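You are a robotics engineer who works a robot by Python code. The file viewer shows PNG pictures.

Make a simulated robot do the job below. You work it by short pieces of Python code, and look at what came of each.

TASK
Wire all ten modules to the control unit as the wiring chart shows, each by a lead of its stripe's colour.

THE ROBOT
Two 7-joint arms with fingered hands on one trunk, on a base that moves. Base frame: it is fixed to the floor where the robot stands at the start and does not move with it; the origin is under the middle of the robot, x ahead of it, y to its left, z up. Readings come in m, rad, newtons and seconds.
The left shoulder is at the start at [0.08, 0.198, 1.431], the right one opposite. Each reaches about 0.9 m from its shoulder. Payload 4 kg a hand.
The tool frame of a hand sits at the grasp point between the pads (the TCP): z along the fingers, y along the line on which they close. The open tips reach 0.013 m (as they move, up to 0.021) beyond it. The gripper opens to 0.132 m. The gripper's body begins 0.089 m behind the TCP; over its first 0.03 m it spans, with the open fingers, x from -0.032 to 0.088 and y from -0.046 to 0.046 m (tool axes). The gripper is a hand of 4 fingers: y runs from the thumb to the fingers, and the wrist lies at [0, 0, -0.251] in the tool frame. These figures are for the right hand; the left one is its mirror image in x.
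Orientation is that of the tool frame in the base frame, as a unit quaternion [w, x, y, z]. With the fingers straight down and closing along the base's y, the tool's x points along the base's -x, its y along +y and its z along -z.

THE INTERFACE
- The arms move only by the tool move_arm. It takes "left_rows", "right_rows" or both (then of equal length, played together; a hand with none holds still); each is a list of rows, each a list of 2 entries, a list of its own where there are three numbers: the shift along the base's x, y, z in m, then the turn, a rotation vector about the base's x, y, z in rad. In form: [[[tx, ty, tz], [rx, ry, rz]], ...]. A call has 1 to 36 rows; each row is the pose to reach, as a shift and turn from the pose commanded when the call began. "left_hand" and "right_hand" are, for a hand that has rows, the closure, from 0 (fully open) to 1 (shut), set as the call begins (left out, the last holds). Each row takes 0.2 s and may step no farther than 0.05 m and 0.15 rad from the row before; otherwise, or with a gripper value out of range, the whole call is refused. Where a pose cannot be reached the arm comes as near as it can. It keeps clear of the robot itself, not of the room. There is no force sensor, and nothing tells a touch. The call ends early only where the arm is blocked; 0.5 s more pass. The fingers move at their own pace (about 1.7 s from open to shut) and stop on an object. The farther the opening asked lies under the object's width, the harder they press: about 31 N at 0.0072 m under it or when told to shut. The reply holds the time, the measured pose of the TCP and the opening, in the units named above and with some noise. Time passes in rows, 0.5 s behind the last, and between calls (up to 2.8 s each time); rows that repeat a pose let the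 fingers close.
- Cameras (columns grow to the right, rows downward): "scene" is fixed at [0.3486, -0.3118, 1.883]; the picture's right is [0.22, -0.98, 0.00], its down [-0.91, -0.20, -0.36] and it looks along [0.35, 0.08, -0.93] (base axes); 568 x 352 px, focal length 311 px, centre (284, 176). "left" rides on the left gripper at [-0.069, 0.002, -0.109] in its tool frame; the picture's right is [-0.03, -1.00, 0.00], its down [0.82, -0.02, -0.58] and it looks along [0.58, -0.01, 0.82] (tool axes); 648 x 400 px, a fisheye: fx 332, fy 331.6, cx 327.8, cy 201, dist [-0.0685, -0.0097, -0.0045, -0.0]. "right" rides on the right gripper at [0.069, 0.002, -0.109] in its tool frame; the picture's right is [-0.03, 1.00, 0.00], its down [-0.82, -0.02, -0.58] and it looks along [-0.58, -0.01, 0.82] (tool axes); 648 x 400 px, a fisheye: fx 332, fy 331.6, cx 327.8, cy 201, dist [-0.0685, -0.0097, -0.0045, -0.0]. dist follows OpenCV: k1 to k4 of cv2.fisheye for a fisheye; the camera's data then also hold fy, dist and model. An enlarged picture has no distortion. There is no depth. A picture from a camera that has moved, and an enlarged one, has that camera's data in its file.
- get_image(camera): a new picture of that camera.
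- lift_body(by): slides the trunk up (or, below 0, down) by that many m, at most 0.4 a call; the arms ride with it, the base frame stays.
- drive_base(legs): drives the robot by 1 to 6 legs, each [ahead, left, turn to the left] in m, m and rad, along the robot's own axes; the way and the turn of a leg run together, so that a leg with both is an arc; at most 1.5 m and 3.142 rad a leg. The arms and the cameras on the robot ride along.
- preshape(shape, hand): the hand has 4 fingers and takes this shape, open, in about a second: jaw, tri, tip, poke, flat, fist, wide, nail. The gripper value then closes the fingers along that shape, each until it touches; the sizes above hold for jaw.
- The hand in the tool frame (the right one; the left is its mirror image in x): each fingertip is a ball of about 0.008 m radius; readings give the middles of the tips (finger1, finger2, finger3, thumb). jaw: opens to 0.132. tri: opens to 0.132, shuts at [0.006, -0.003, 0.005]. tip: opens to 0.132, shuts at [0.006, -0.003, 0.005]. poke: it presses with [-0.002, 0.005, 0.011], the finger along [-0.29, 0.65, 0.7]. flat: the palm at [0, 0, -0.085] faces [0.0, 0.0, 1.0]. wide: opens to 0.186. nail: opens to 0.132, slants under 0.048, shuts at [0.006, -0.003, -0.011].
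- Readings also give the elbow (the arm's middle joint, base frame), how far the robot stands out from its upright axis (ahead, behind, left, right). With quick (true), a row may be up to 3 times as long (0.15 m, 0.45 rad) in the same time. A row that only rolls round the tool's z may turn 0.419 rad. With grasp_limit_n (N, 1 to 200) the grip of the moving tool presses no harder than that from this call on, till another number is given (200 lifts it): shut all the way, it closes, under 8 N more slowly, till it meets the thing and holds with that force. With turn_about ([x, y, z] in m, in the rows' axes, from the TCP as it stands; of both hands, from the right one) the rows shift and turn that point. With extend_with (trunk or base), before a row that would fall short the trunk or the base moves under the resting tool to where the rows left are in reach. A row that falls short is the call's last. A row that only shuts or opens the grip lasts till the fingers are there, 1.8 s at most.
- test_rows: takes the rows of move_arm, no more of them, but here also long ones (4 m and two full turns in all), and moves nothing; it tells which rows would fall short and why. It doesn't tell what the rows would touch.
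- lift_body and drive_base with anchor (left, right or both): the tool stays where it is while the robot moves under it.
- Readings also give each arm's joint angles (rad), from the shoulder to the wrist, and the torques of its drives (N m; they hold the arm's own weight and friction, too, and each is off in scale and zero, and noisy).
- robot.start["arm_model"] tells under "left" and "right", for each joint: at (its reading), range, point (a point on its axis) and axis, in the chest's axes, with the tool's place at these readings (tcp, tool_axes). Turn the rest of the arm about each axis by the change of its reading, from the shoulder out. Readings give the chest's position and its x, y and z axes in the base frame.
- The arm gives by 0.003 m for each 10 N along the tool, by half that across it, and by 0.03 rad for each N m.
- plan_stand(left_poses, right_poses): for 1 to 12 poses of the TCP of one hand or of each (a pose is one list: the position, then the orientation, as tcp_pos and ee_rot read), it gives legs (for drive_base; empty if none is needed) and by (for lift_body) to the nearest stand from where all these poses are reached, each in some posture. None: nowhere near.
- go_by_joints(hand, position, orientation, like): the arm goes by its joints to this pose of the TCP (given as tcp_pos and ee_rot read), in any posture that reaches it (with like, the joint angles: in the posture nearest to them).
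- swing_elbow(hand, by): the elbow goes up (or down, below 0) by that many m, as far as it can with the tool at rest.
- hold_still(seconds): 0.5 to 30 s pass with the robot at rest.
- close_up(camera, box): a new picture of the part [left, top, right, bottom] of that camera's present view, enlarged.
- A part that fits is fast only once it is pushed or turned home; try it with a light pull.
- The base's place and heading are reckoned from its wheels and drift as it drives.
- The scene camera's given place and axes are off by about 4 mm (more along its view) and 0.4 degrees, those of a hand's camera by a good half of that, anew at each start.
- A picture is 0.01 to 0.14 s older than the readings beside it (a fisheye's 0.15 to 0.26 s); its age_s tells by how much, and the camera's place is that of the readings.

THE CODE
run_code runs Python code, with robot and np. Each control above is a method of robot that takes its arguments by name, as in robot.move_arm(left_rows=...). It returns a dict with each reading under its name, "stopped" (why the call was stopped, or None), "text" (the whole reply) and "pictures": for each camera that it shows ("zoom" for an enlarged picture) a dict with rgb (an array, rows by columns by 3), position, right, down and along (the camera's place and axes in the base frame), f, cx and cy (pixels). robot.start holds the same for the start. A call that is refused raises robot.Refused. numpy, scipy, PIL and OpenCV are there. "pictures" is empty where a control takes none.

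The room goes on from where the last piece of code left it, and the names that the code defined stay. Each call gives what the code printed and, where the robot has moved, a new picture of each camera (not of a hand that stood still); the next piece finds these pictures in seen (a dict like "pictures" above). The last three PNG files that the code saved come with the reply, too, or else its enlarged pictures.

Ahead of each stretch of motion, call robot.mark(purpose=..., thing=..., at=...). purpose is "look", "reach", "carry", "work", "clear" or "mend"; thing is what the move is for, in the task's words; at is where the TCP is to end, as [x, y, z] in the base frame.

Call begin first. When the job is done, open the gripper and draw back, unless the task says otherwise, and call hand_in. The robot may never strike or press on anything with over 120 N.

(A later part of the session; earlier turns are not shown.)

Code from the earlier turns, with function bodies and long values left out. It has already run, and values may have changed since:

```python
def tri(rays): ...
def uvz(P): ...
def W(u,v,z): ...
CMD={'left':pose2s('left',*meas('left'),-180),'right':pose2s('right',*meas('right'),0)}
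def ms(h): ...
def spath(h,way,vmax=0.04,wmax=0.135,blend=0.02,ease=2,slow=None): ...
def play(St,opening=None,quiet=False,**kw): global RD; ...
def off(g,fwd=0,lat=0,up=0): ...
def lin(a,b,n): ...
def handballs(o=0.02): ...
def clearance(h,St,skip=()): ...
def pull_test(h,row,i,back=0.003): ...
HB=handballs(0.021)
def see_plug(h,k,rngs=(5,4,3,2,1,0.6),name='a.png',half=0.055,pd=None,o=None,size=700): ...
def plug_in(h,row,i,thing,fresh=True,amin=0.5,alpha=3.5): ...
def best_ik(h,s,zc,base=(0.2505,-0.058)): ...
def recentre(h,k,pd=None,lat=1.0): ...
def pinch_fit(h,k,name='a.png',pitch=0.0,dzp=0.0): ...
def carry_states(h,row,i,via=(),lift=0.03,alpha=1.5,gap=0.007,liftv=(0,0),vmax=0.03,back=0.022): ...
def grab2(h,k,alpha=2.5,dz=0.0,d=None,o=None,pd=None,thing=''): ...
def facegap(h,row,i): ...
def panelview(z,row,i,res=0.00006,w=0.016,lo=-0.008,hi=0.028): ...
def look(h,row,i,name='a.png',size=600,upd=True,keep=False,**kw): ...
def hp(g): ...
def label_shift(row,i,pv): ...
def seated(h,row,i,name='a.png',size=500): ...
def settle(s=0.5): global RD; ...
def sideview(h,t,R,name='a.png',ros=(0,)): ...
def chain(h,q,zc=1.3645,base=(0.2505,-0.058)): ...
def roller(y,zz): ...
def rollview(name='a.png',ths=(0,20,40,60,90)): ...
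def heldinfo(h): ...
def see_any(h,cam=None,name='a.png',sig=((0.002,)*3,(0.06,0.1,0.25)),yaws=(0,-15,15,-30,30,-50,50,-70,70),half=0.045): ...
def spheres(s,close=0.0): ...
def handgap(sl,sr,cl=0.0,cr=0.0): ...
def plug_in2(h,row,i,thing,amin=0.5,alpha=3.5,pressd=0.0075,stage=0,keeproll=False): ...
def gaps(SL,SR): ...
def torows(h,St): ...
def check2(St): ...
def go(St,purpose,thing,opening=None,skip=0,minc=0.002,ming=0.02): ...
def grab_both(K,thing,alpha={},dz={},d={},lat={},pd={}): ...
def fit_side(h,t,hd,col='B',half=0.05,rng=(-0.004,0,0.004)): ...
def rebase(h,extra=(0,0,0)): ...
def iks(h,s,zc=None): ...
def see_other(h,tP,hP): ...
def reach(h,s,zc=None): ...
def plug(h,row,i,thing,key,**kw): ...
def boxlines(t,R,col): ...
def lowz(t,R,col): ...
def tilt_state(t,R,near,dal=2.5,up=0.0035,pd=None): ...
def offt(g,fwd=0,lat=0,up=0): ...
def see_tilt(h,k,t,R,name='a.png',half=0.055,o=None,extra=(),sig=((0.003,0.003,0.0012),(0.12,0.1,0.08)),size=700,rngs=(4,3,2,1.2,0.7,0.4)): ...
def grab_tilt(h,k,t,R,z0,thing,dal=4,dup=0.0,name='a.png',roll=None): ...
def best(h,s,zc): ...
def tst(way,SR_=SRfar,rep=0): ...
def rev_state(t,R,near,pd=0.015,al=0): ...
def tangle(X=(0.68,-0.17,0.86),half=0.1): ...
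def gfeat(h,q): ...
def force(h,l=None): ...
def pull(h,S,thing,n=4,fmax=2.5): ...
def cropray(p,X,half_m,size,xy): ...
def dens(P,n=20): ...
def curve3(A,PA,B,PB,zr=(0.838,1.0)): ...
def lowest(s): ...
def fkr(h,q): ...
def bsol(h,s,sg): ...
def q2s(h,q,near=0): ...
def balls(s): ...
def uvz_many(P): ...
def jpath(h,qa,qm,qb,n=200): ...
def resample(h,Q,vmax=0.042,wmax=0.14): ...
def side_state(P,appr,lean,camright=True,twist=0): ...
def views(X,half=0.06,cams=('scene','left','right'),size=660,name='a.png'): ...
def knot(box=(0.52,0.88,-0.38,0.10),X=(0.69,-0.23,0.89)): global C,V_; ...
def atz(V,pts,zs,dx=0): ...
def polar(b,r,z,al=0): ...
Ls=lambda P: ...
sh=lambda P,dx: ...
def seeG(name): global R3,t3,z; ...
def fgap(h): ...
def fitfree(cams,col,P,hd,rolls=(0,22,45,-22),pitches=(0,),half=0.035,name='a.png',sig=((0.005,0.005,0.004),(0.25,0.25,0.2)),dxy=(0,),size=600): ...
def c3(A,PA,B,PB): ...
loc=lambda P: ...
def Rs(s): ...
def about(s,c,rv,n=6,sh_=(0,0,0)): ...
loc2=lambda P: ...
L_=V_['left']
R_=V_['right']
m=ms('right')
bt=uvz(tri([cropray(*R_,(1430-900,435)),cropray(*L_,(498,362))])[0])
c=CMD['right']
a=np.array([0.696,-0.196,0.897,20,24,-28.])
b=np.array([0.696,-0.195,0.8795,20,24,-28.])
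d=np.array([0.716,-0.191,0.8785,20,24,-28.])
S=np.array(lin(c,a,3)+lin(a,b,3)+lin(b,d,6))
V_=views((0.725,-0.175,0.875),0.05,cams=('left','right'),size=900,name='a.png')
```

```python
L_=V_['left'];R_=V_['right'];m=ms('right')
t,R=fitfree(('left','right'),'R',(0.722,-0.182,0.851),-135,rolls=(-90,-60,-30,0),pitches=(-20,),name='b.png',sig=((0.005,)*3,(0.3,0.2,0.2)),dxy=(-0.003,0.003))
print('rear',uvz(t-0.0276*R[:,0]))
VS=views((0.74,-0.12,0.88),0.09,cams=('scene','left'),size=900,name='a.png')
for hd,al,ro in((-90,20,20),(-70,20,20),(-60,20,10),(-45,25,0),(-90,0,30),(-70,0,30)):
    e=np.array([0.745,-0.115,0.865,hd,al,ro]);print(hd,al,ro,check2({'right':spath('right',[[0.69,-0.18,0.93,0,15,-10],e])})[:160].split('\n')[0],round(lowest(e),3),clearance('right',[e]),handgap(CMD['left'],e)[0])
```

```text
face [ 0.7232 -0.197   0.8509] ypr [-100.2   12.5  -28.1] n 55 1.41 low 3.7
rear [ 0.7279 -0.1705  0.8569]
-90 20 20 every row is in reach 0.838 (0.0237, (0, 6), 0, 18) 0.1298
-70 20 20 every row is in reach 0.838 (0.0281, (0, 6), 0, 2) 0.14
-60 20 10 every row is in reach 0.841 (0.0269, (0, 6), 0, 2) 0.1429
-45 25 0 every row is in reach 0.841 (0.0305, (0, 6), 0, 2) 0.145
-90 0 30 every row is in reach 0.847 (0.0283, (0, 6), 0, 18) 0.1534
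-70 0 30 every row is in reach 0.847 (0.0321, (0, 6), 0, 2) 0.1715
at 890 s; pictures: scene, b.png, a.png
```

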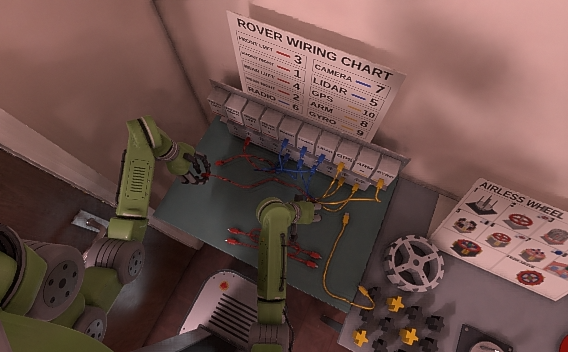

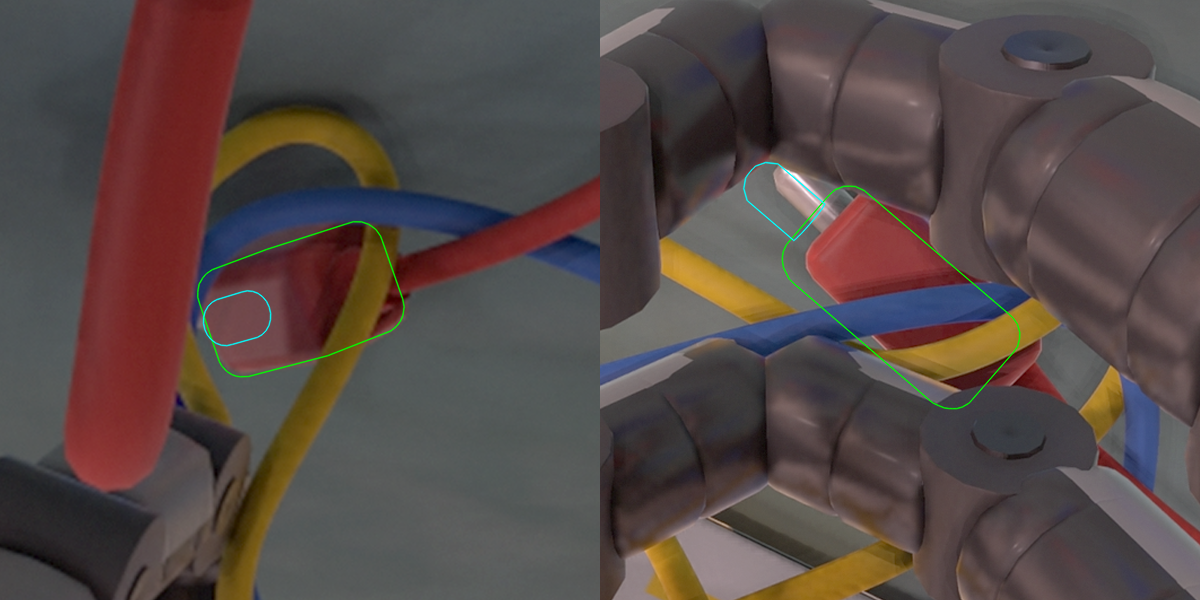

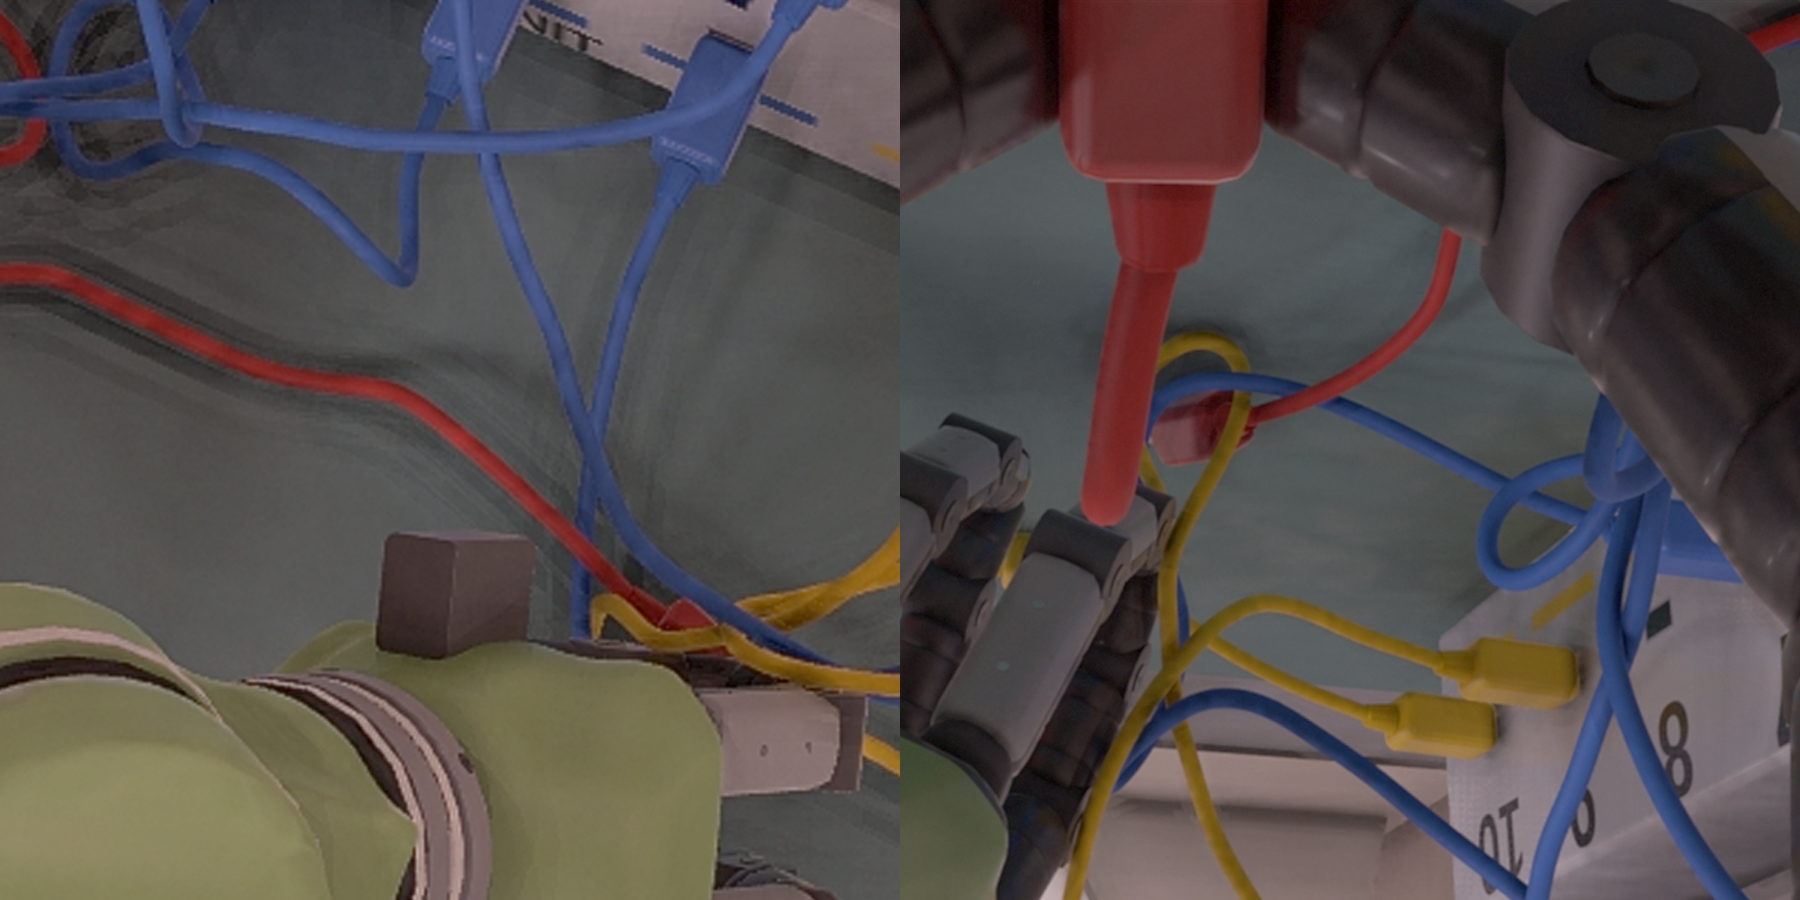

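```python
S_=VS['scene'];L_=VS['left']
for nm,PS_,PL_ in (('R4',[(650,605),(590,555),(520,490),(450,430),(400,395),(300,378)],[(1250,420),(1310,395),(1375,360),(1425,315),(1445,270),(1453,235)]),
 ('fence',[(582,620),(585,520),(600,400),(630,290),(670,210)],[(1200,383),(1260,380),(1330,402),(1420,445),(1500,487),(1580,518)]),
 ('B3u',[(800,655),(720,610),(640,555),(595,470),(550,340),(500,220)],[(1130,780),(1170,725),(1230,698),(1300,725),(1400,795),(1520,890)]),
 ('B1 low',[(415,180),(408,270),(370,250),(300,195),(220,158)],[(1640,490),(1600,530),(1560,570),(1515,580),(1488,545),(1505,490),(1580,462)])):
    print(nm);print(c3(S_,PS_,L_,sh(PL_,900)).round(4))
```

```text
R4
[[ 0.735  -0.1679  0.8556]
 [ 0.7391 -0.1527  0.8572]
 [ 0.7452 -0.1342  0.8579]
 [ 0.7521 -0.1156  0.8547]]
fence
[[ 0.7271 -0.1565  0.8523]
 [ 0.7451 -0.1488  0.8575]
 [ 0.7661 -0.142   0.8689]
 [ 0.7869 -0.1387  0.8785]]
B3u
[[ 0.7196 -0.1841  0.9207]
 [ 0.7231 -0.166   0.9204]
 [ 0.7338 -0.1516  0.9242]
 [ 0.7485 -0.1346  0.939 ]
 [ 0.7606 -0.1179  0.9549]]
B1 low
[[ 0.7828 -0.092   0.8984]
 [ 0.7618 -0.0999  0.9068]
 [ 0.7667 -0.0981  0.8922]
 [ 0.7605 -0.0921  0.9123]
 [ 0.7667 -0.0897  0.8939]
 [ 0.7642 -0.0751  0.9144]
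 [ 0.7657 -0.057   0.9114]]
at 890 s; pictures: none, as the robot has not moved
```

```python
print(HB.shape)
def cordgap(s,P,op=0.0):
    A,r=spheres(s,op);P=np.array([W(*q) for q in P]);P=np.vstack([np.linspace(a,b,6) for a,b in zip(P[:-1],P[1:])])
    D=np.linalg.norm(A[:,None]-P[None],axis=2)-r[:,None]-0.002;k=np.unravel_index(D.argmin(),D.shape);return round(float(D.min()),3),int(k[0])
B3u=[[0.7196,-0.1841,0.9207],[0.7231,-0.166,0.9204],[0.7338,-0.1516,0.9242],[0.7485,-0.1346,0.939],[0.7606,-0.1179,0.9549],[0.79,-0.095,0.985]]
B1l=[[0.80,-0.087,0.887],[0.7828,-0.092,0.8984],[0.7618,-0.0999,0.9068],[0.7642,-0.0751,0.9144],[0.7657,-0.057,0.9114],[0.75,-0.03,0.9]]
for hd,al,ro in((-70,15,25),(-70,10,35),(-60,15,30),(-80,10,35),(-90,10,35),(-50,20,25),(-70,0,40)):
    e=np.array([0.749,-0.123,0.857,hd,al,ro]);print(hd,al,ro,check2({'right':spath('right',[[0.69,-0.18,0.92,0,15,-10],e])})[:160].split('\n')[0],round(lowest(e),3),cordgap(e,B3u),cordgap(e,B1l),handgap(CMD['left'],e)[0])
```

```text
(35, 4)
-70 15 25 every row is in reach 0.831 (0.013, 5) (-0.006, 3) 0.1571
-70 10 35 every row is in reach 0.832 (0.01, 5) (-0.002, 3) 0.168
-60 15 30 every row is in reach 0.83 (0.015, 5) (-0.006, 3) 0.1743
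-80 10 35 every row is in reach 0.832 (0.01, 5) (-0.0, 3) 0.1561
-90 10 35 right hand would fall short: row 18, 19 (row 18: joint 7 at its end (1 is at the shoulder); short by 0.003 m and 0.035 rad; another posture of the arm reaches t 0.832 (0.01, 5) (-0.006, 20) 0.1474
-50 20 25 every row is in reach 0.829 (0.022, 5) (-0.003, 3) 0.1819
-70 0 40 right hand would fall short: row 15, 16, 17 (row 15: joint 3, 5 at its end (1 is at the shoulder); short by 0.006 m and 0.07 rad; another posture of the arm rea 0.836 (0.001, 5) (0.006, 19) 0.1833
at 890 s; pictures: scene
```

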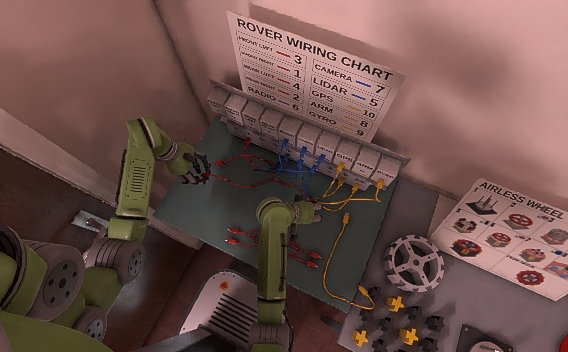

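```python
c=CMD['right'];e=np.array([0.68,-0.178,0.875,15,3,0.])
S=spath('right',[c+[-0.018,-0.003,0.003,0,-2,3],e],vmax=0.012,wmax=0.09,ease=1)
go({'right':S},'mend','red lead hooked round the GPS cord',{'right':0.022});settle()
V_=views((0.715,-0.172,0.86),0.045,cams=('left','right'),size=900,name='a.png')
```

```text
right t=892.1 [ 0.6798 -0.1785  0.8765] [15.2  0.9 -0.5] err mm [-0.2 -0.5  1.5] deg [ 0.2 -2.1 -0.5] w=22.2 q [-0.18 -0.06  0.53  1.4   2.26  2.35  0.61]
at 893 s; pictures: scene, right, a.png
```

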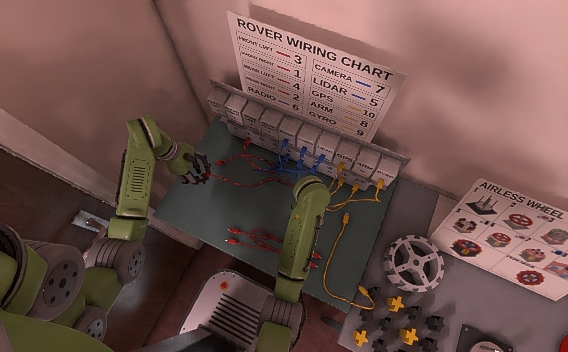

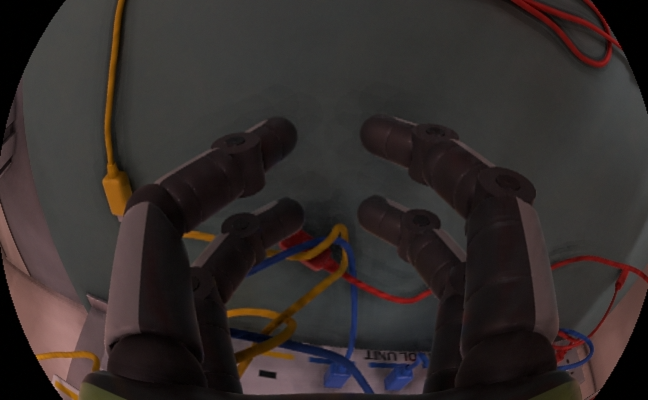

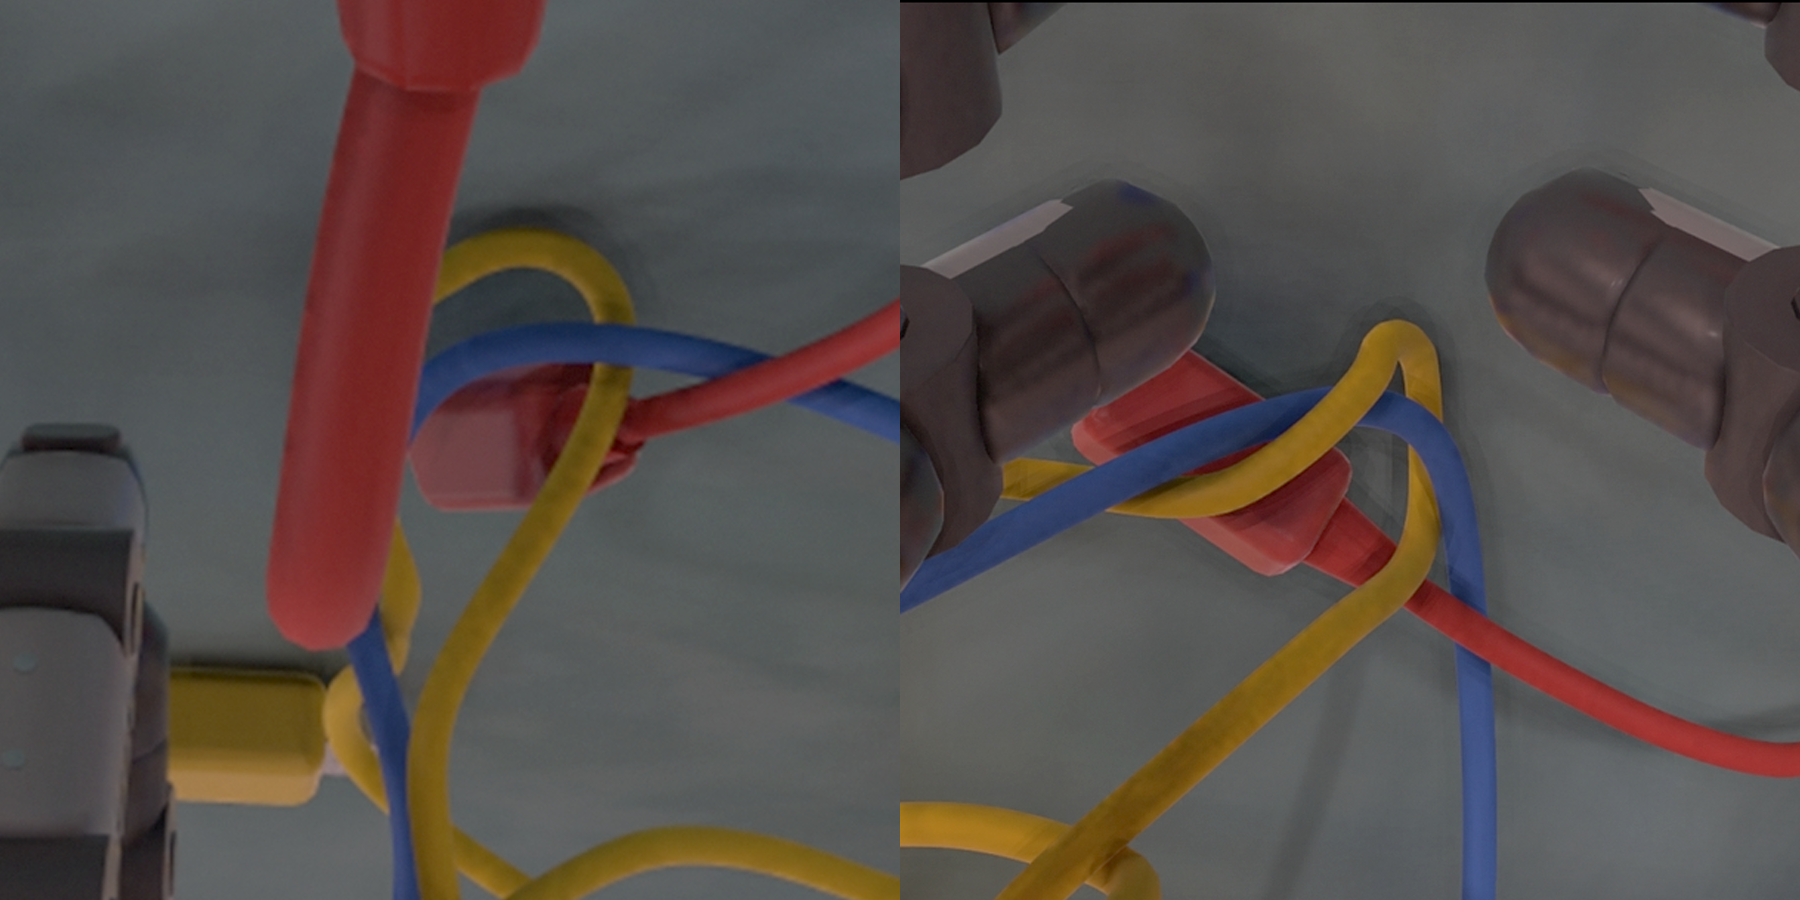

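```python
L_=V_['left'];R_=V_['right']
for nm,PR_,PL_ in (('eye',[(1440,480),(1428,400),(1415,345),(1395,335),(1372,365),(1340,415),(1280,465),(1200,500)],[(560,500),(600,420),(614,330),(590,275),(530,246),(470,262),(430,295),(395,360),(380,450),(395,560),(400,640)]),
 ('T',[(1420,560),(1370,612),(1280,690),(1180,775)],[(614,330),(600,420),(545,520),(475,625),(435,720),(432,850)]),
 ('fence',[(1380,408),(1440,450),(1462,540),(1473,680),(1478,850)],[(420,410),(460,365),(550,343),(650,350),(760,378),(895,422)])):
    print(nm);print(c3(R_,sh(PR_,900),L_,PL_).round(4))
print('boot',uvz(tri([cropray(*R_,(1385-900,572)),cropray(*L_,(632,420))])[0]))
t,R=fitfree(('left','right'),'R',(0.722,-0.182,0.851),-125,rolls=(-90,-60,-30,0,-45),pitches=(-20,),name='b.png',sig=((0.005,)*3,(0.3,0.2,0.2)),dxy=(-0.003,0.003))
```

```text
eye
[[ 0.7274 -0.1587  0.8493]
 [ 0.7072 -0.1652  0.8698]
 [ 0.722  -0.1613  0.8427]
 [ 0.7069 -0.1661  0.8596]
 [ 0.712  -0.1656  0.8456]
 [ 0.711  -0.1659  0.8469]
 [ 0.7214 -0.1678  0.8392]
 [ 0.7087 -0.1712  0.854 ]
 [ 0.7287 -0.1697  0.8404]
 [ 0.7089 -0.1744  0.8617]
 [ 0.733  -0.1756  0.8456]
 [ 0.7114 -0.1797  0.8674]
 [ 0.7329 -0.1842  0.8531]
 [ 0.7138 -0.1866  0.8714]]
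T
[[ 0.7259 -0.1618  0.8627]
 [ 0.7175 -0.1694  0.8781]
 [ 0.7156 -0.178   0.89  ]]
fence
[[ 0.7156 -0.1686  0.8523]
 [ 0.7187 -0.1613  0.8536]
 [ 0.7305 -0.1554  0.8543]
 [ 0.7466 -0.1498  0.8596]]
boot [ 0.732  -0.1637  0.8587]
face [ 0.7195 -0.1946  0.85  ] ypr [-104.6   19.1  -31.7] n 79 0.48 low 3.2
at 893 s; pictures: b.png
```

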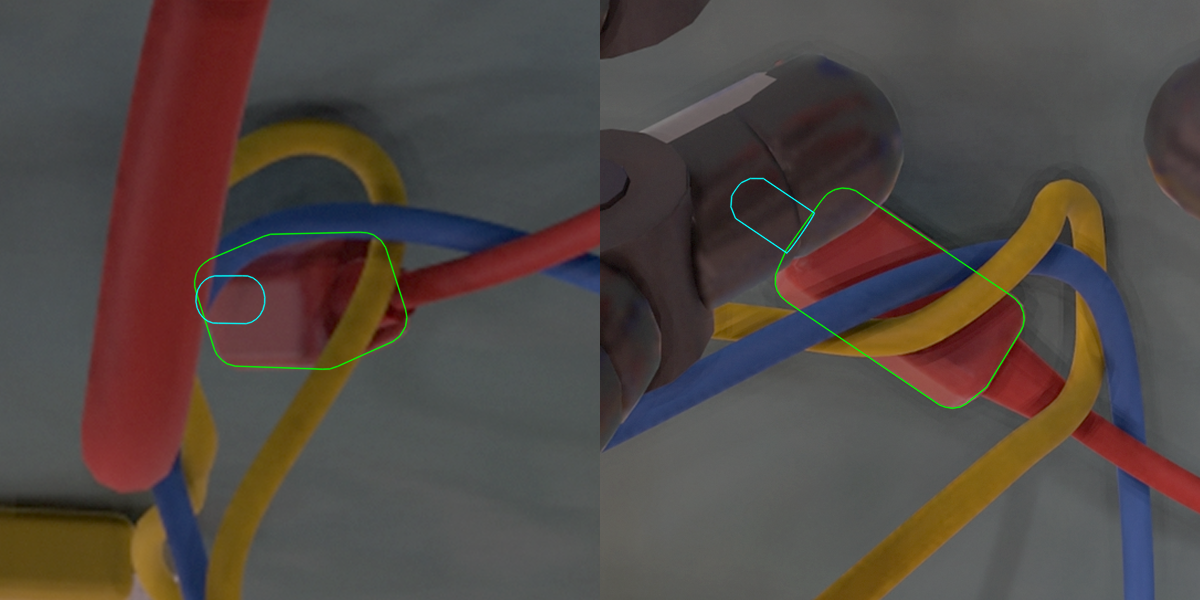

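```python
c=CMD['right'];g=np.array([0.7125,-0.167,0.8508,-15,2.5,0.])
S=spath('right',[off(g,-0.016,0,0.003),g],vmax=0.01,wmax=0.12,ease=1,slow=(0.012,0.005))
go({'right':S},'mend','red lead hooked round the GPS cord',{'right':0.018})
play({'right':[g]*2},{'right':0.0},quiet=True);print(fgap('right'),force('right'))
V_=views((0.715,-0.172,0.86),0.045,cams=('left','right'),size=900,name='a.png')
```

```text
right t=894.8 [ 0.7116 -0.1688  0.8516] [-15.2  -0.   -0.4] err mm [-0.9 -1.8  0.8] deg [-0.2 -2.5 -0.4] w=17.3 q [-0.21  0.13  0.35  1.3   2.35  2.22  1.25]
(np.float64(13.9), np.float64(9.5)) [ 0.4 -0.  -1.7]
at 897 s; pictures: scene, right, a.png
```

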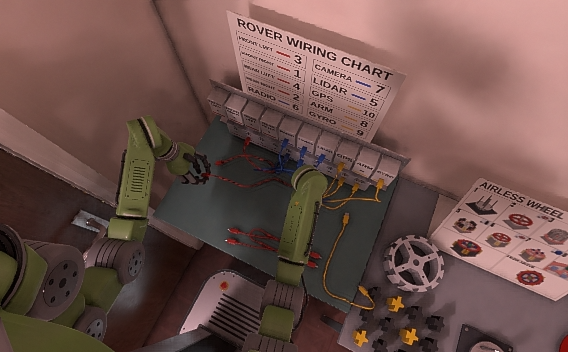

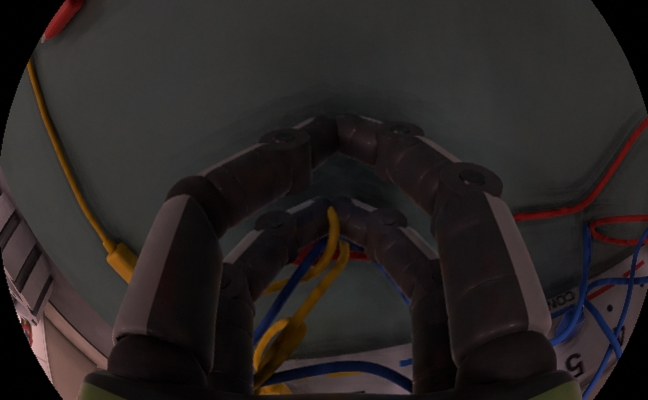

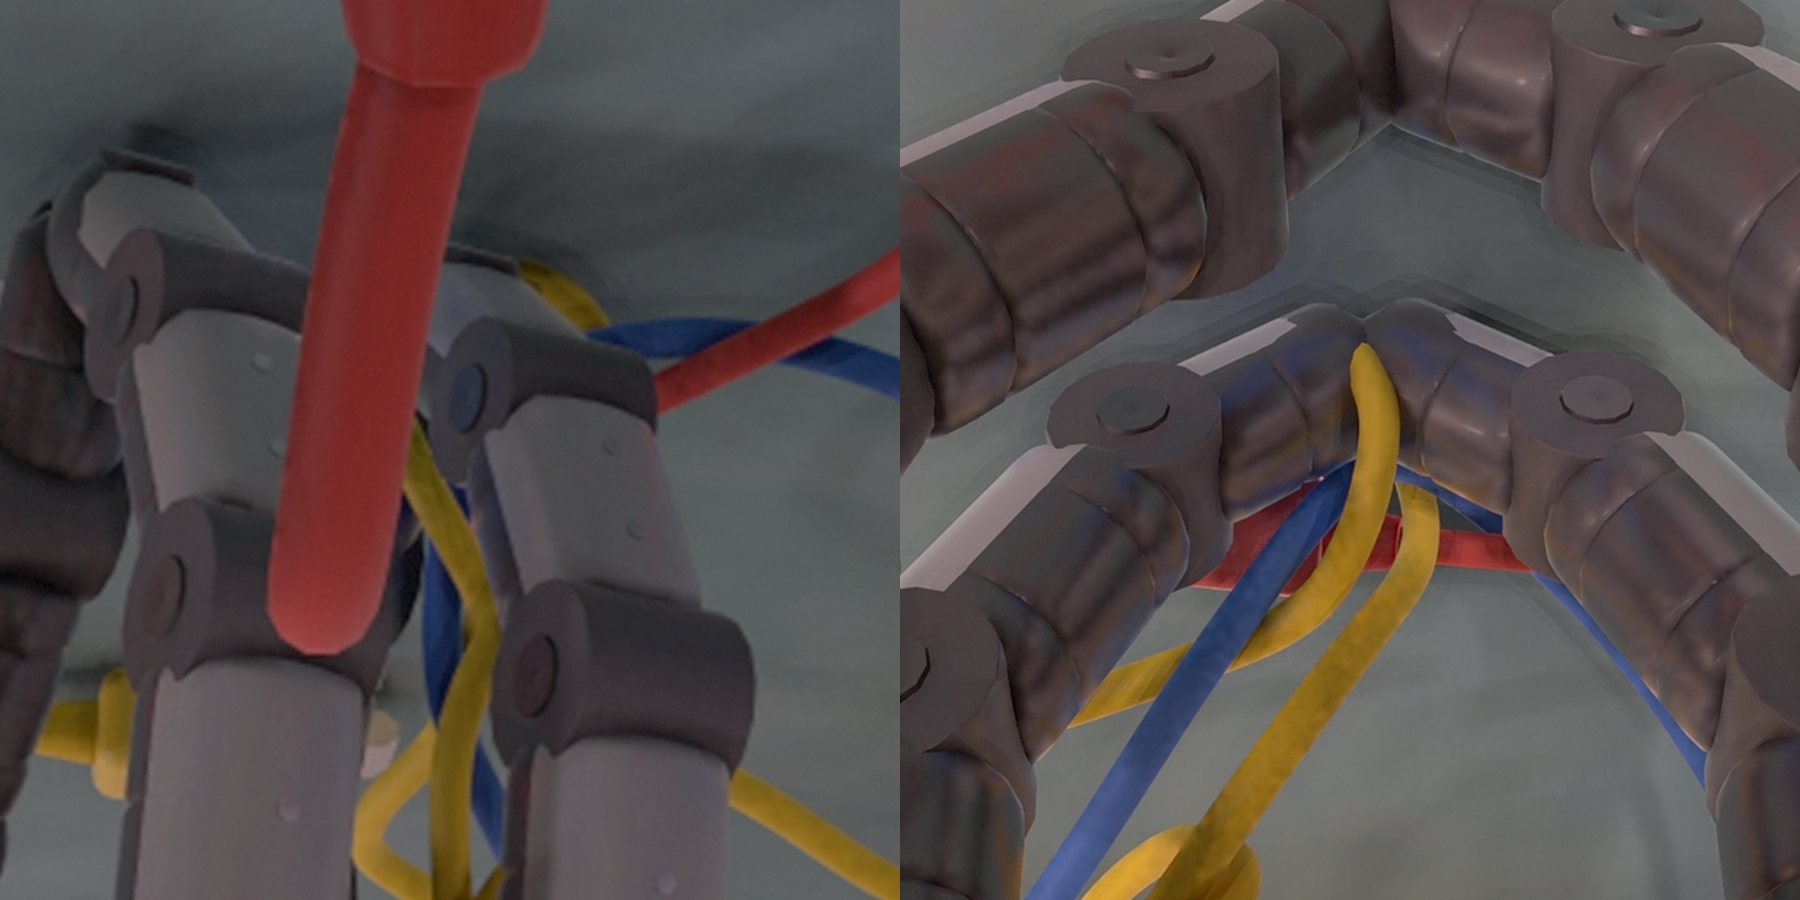

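```python
c=CMD['right'];e=np.array([0.672,-0.172,0.852,-5,2.5,0.])
pull('right',np.array(lin(c,e,8)),'red lead hooked round the GPS cord',n=4,fmax=4)
V_=views((0.715,-0.172,0.86),0.05,cams=('left','right'),size=900,name='a.png')
```

```text
[ 0.692 -0.169  0.851] [-0.9 -0.1  0.4] [0.5 0.8 0.7]
[ 0.672 -0.172  0.852] [-1.3  0.3 -0.6] [0.1 0.7 0.5]
at 903 s; pictures: scene, right, a.png
```

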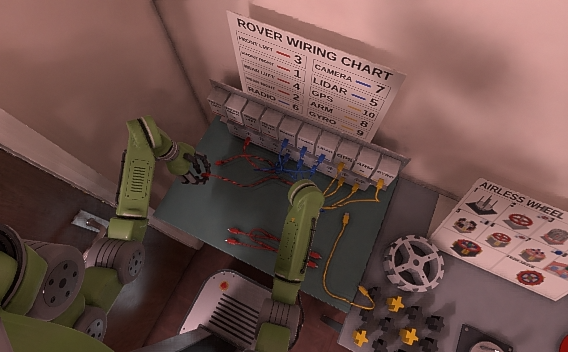

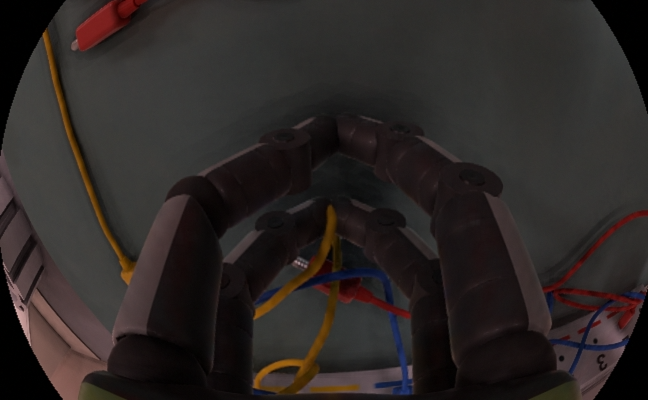

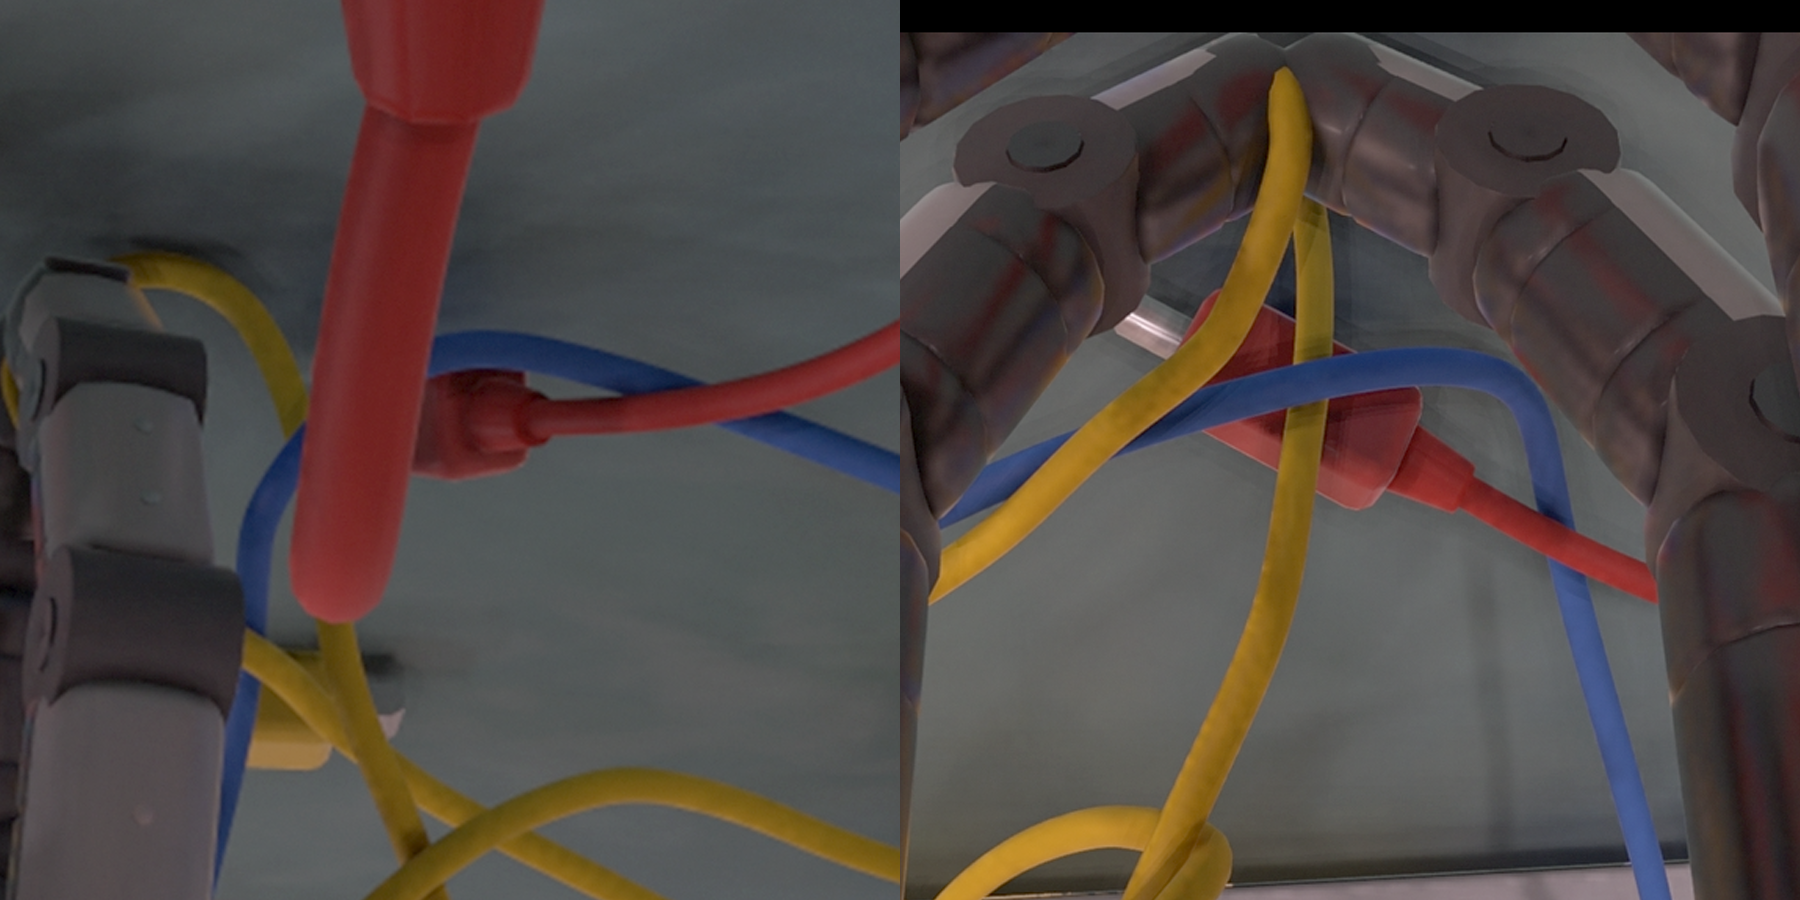

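```python
for P in ((0.70,0.03,1.18),(0.70,0.07,1.14)):
  for hd,al,ro in((-76,30,0),(-76,45,0),(-76,30,20),(-76,20,35),(-60,45,20),(-76,0,45),(-76,0,60),(-76,-15,50)):
    e=np.array([*P,hd,al,ro]);S=spath('left',[e]);print(P,hd,al,ro,check2({'left':S})[:130].split('\n')[0],clearance('left',S)[:2],gaps(S,[CMD['right']]))
```

```text
(0.7, 0.03, 1.18) -76 30 0 every row is in reach (0.0637, 'door') 0.1482
(0.7, 0.03, 1.18) -76 45 0 every row is in reach (0.0626, 'door') 0.1482
(0.7, 0.03, 1.18) -76 30 20 every row is in reach (0.0642, 'door') 0.1425
(0.7, 0.03, 1.18) -76 20 35 every row is in reach (0.0654, 'door') 0.1364
(0.7, 0.03, 1.18) -60 45 20 every row is in reach (0.0637, 'door') 0.1342
(0.7, 0.03, 1.18) -76 0 45 every row is in reach (0.0672, 'door') 0.1316
(0.7, 0.03, 1.18) -76 0 60 every row is in reach (0.0667, 'door') 0.1258
(0.7, 0.03, 1.18) -76 -15 50 every row is in reach (0.0673, 'door') 0.1298
(0.7, 0.07, 1.14) -76 30 0 every row is in reach (0.063, 'door') 0.1768
(0.7, 0.07, 1.14) -76 45 0 every row is in reach (0.0615, 'door') 0.1768
(0.7, 0.07, 1.14) -76 30 20 every row is in reach (0.0637, 'door') 0.1708
(0.7, 0.07, 1.14) -76 20 35 every row is in reach (0.0654, 'door') 0.1659
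(0.7, 0.07, 1.14) -60 45 20 every row is in reach (0.063, 'door') 0.162
(0.7, 0.07, 1.14) -76 0 45 every row is in reach (0.0663, 'door') 0.1591
(0.7, 0.07, 1.14) -76 0 60 every row is in reach (0.0647, 'door') 0.1558
(0.7, 0.07, 1.14) -76 -15 50 every row is in reach (0.0654, 'door') 0.1509
at 908 s; pictures: scene
```

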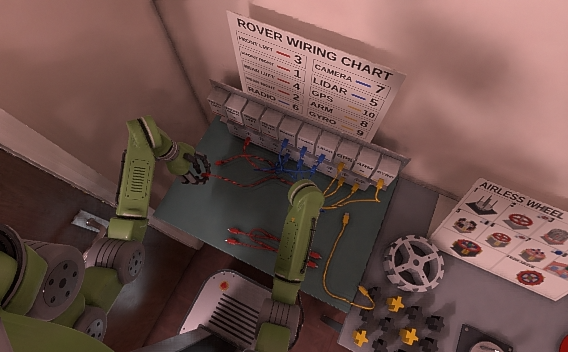

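```python
e=np.array([0.705,0.03,1.17,-76,-15,50.])
S=spath('left',[[0.66,0.10,1.07,-76,5,22],e],vmax=0.03,wmax=0.12)
go({'left':S},'mend','red lead hooked round the GPS cord');print(force('left'))
V_=views((0.72,-0.15,0.87),0.06,cams=('scene','left','right'),size=660,name='a.png')
```

```text
left t=913.0 [0.7047 0.0305 1.1678] [-76.1 -14.8  49.6] err mm [-0.3  0.5 -2.2] deg [-0.1  0.2 -0.4] w=6.5 q [-0.62 -0.57  1.44  1.42  1.65  2.11 -0.33]
[ 6.9 -0.4 -3.5]
at 914 s; pictures: scene, left, a.png
```

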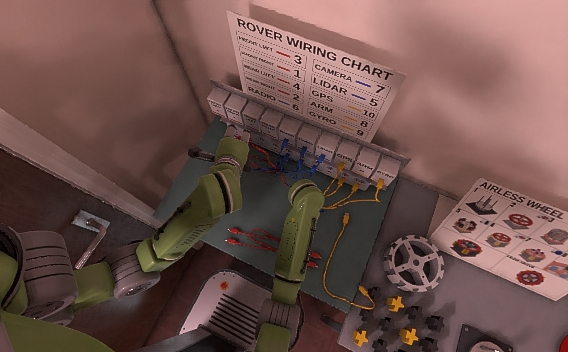

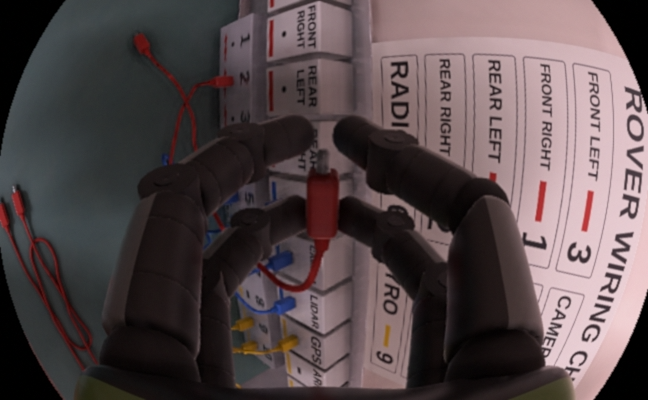

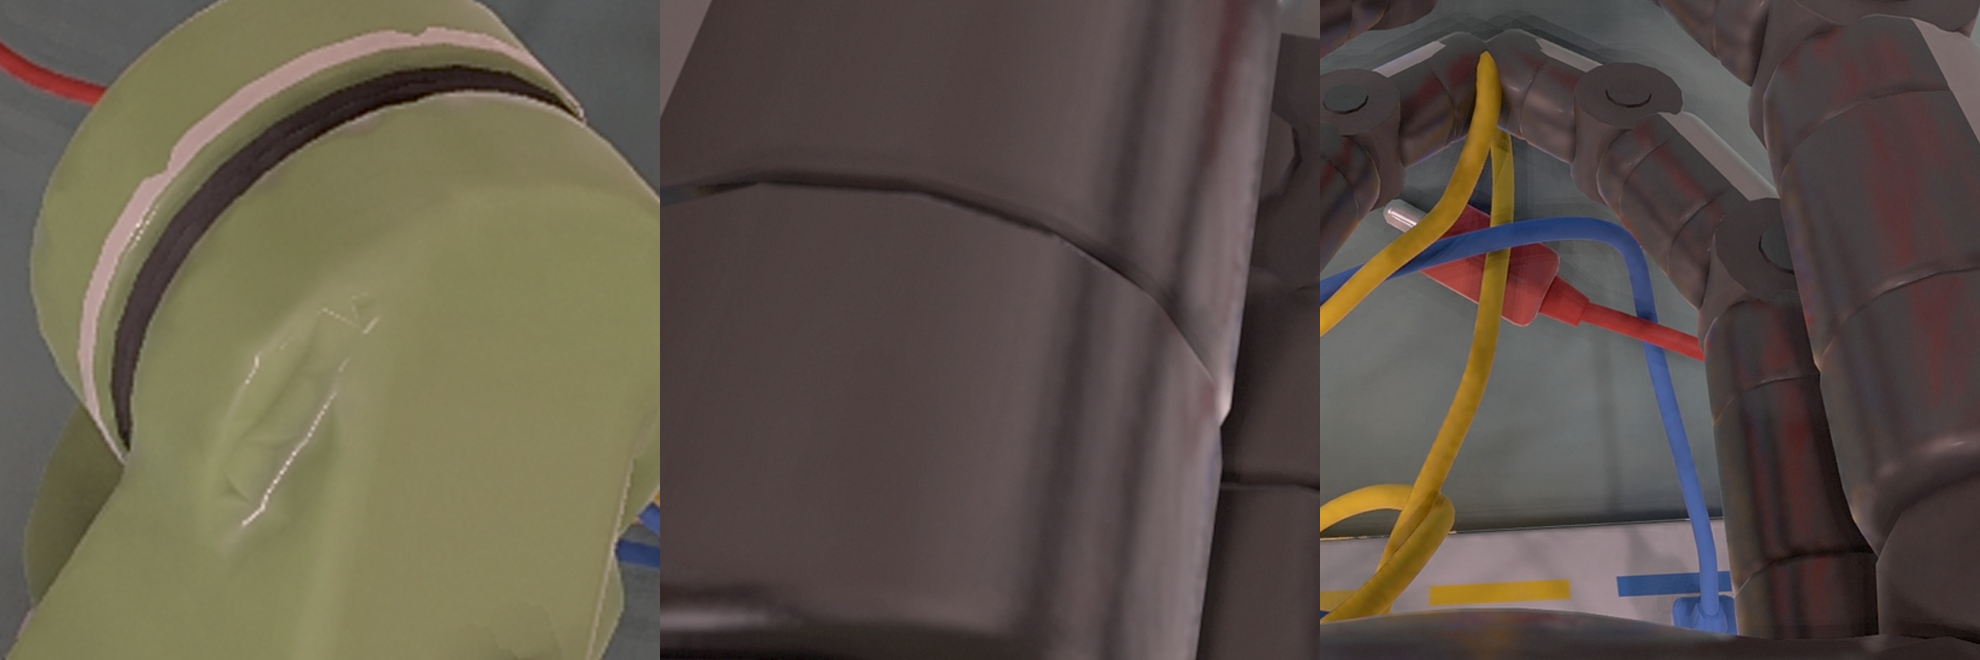

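```python
F0=force('left');e=CMD['left']+[0.005,-0.03,0.045,0,0,2]
S=spath('left',[e],vmax=0.012,ease=1)
go({'left':S},'mend','red lead hooked round the GPS cord');print(force('left')-F0)
V_=views((0.72,-0.16,0.87),0.06,cams=('right',),size=800,name='a.png')
```

```text
left t=917.8 [ 0.7108 -0.0003  1.2144] [-75.7 -14.6  51.8] err mm [ 0.8 -0.3 -0.6] deg [ 0.3  0.4 -0.2] w=6.2 q [-0.7  -0.43  1.5   1.3   1.52  2.22 -0.41]
[ 1.2 -0.9  0.5]
at 918 s; pictures: scene, left, a.png
```

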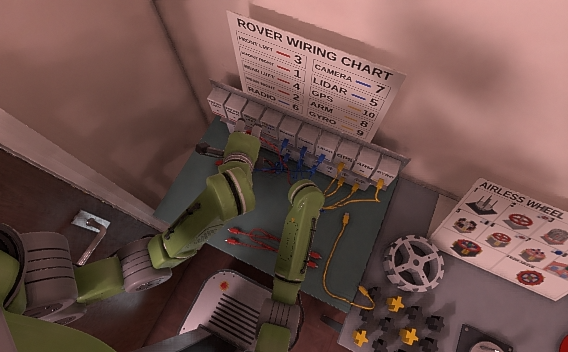

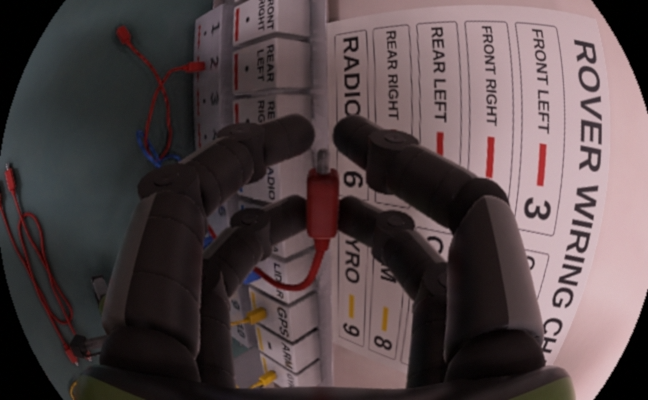

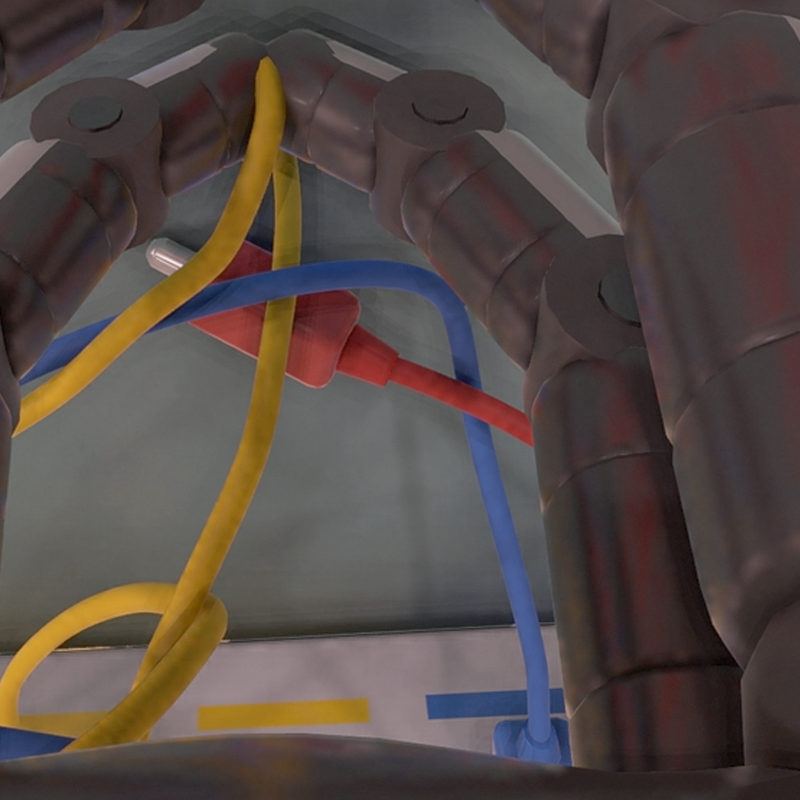

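```python
e=CMD['left']+[0.004,-0.025,0.035,0,0,2]
S=spath('left',[e],vmax=0.01,ease=1)
go({'left':S},'mend','red lead hooked round the GPS cord');print(force('left')-F0)
V_=views((0.72,-0.16,0.87),0.06,cams=('right',),size=800,name='a.png')
```

```text
left t=921.7 [ 0.7139 -0.0262  1.2497] [-75.8 -14.8  53.9] err mm [-0.1 -1.2 -0.3] deg [ 0.2  0.2 -0.1] w=6.2 q [-0.75 -0.28  1.49  1.23  1.41  2.28 -0.48]
[ 4.9 -2.3  1.6]
at 922 s; pictures: scene, left, a.png
```

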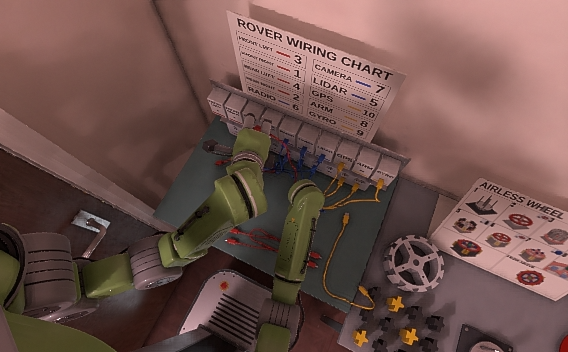

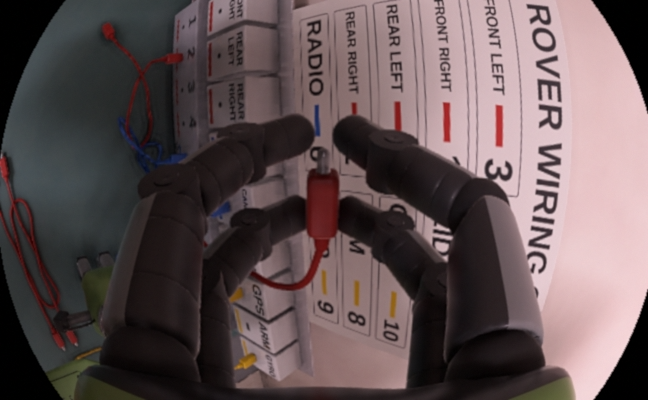

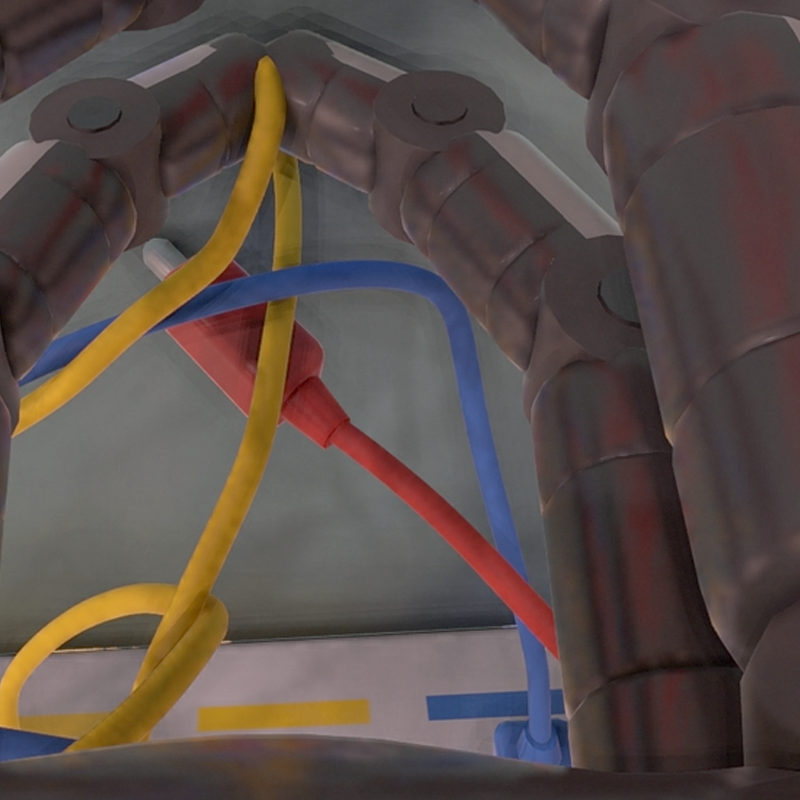

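```python
e=CMD['left']+[0.004,0.025,0.022,0,0,0]
S=spath('left',[e],vmax=0.008,ease=1)
go({'left':S},'mend','red lead hooked round the GPS cord');print(force('left')-F0)
V_=views((0.72,-0.16,0.87),0.06,cams=('right',),size=800,name='a.png')
```

```text
left t=925.8 [ 0.7185 -0.0011  1.2712] [-75.8 -14.8  53.9] err mm [ 0.5 -1.1 -0.8] deg [ 0.2  0.2 -0.1] w=6.2 q [-0.69 -0.25  1.48  1.3   1.41  2.32 -0.61]
[ 6.1 -1.4  1.9]
at 926 s; pictures: scene, left, a.png
```

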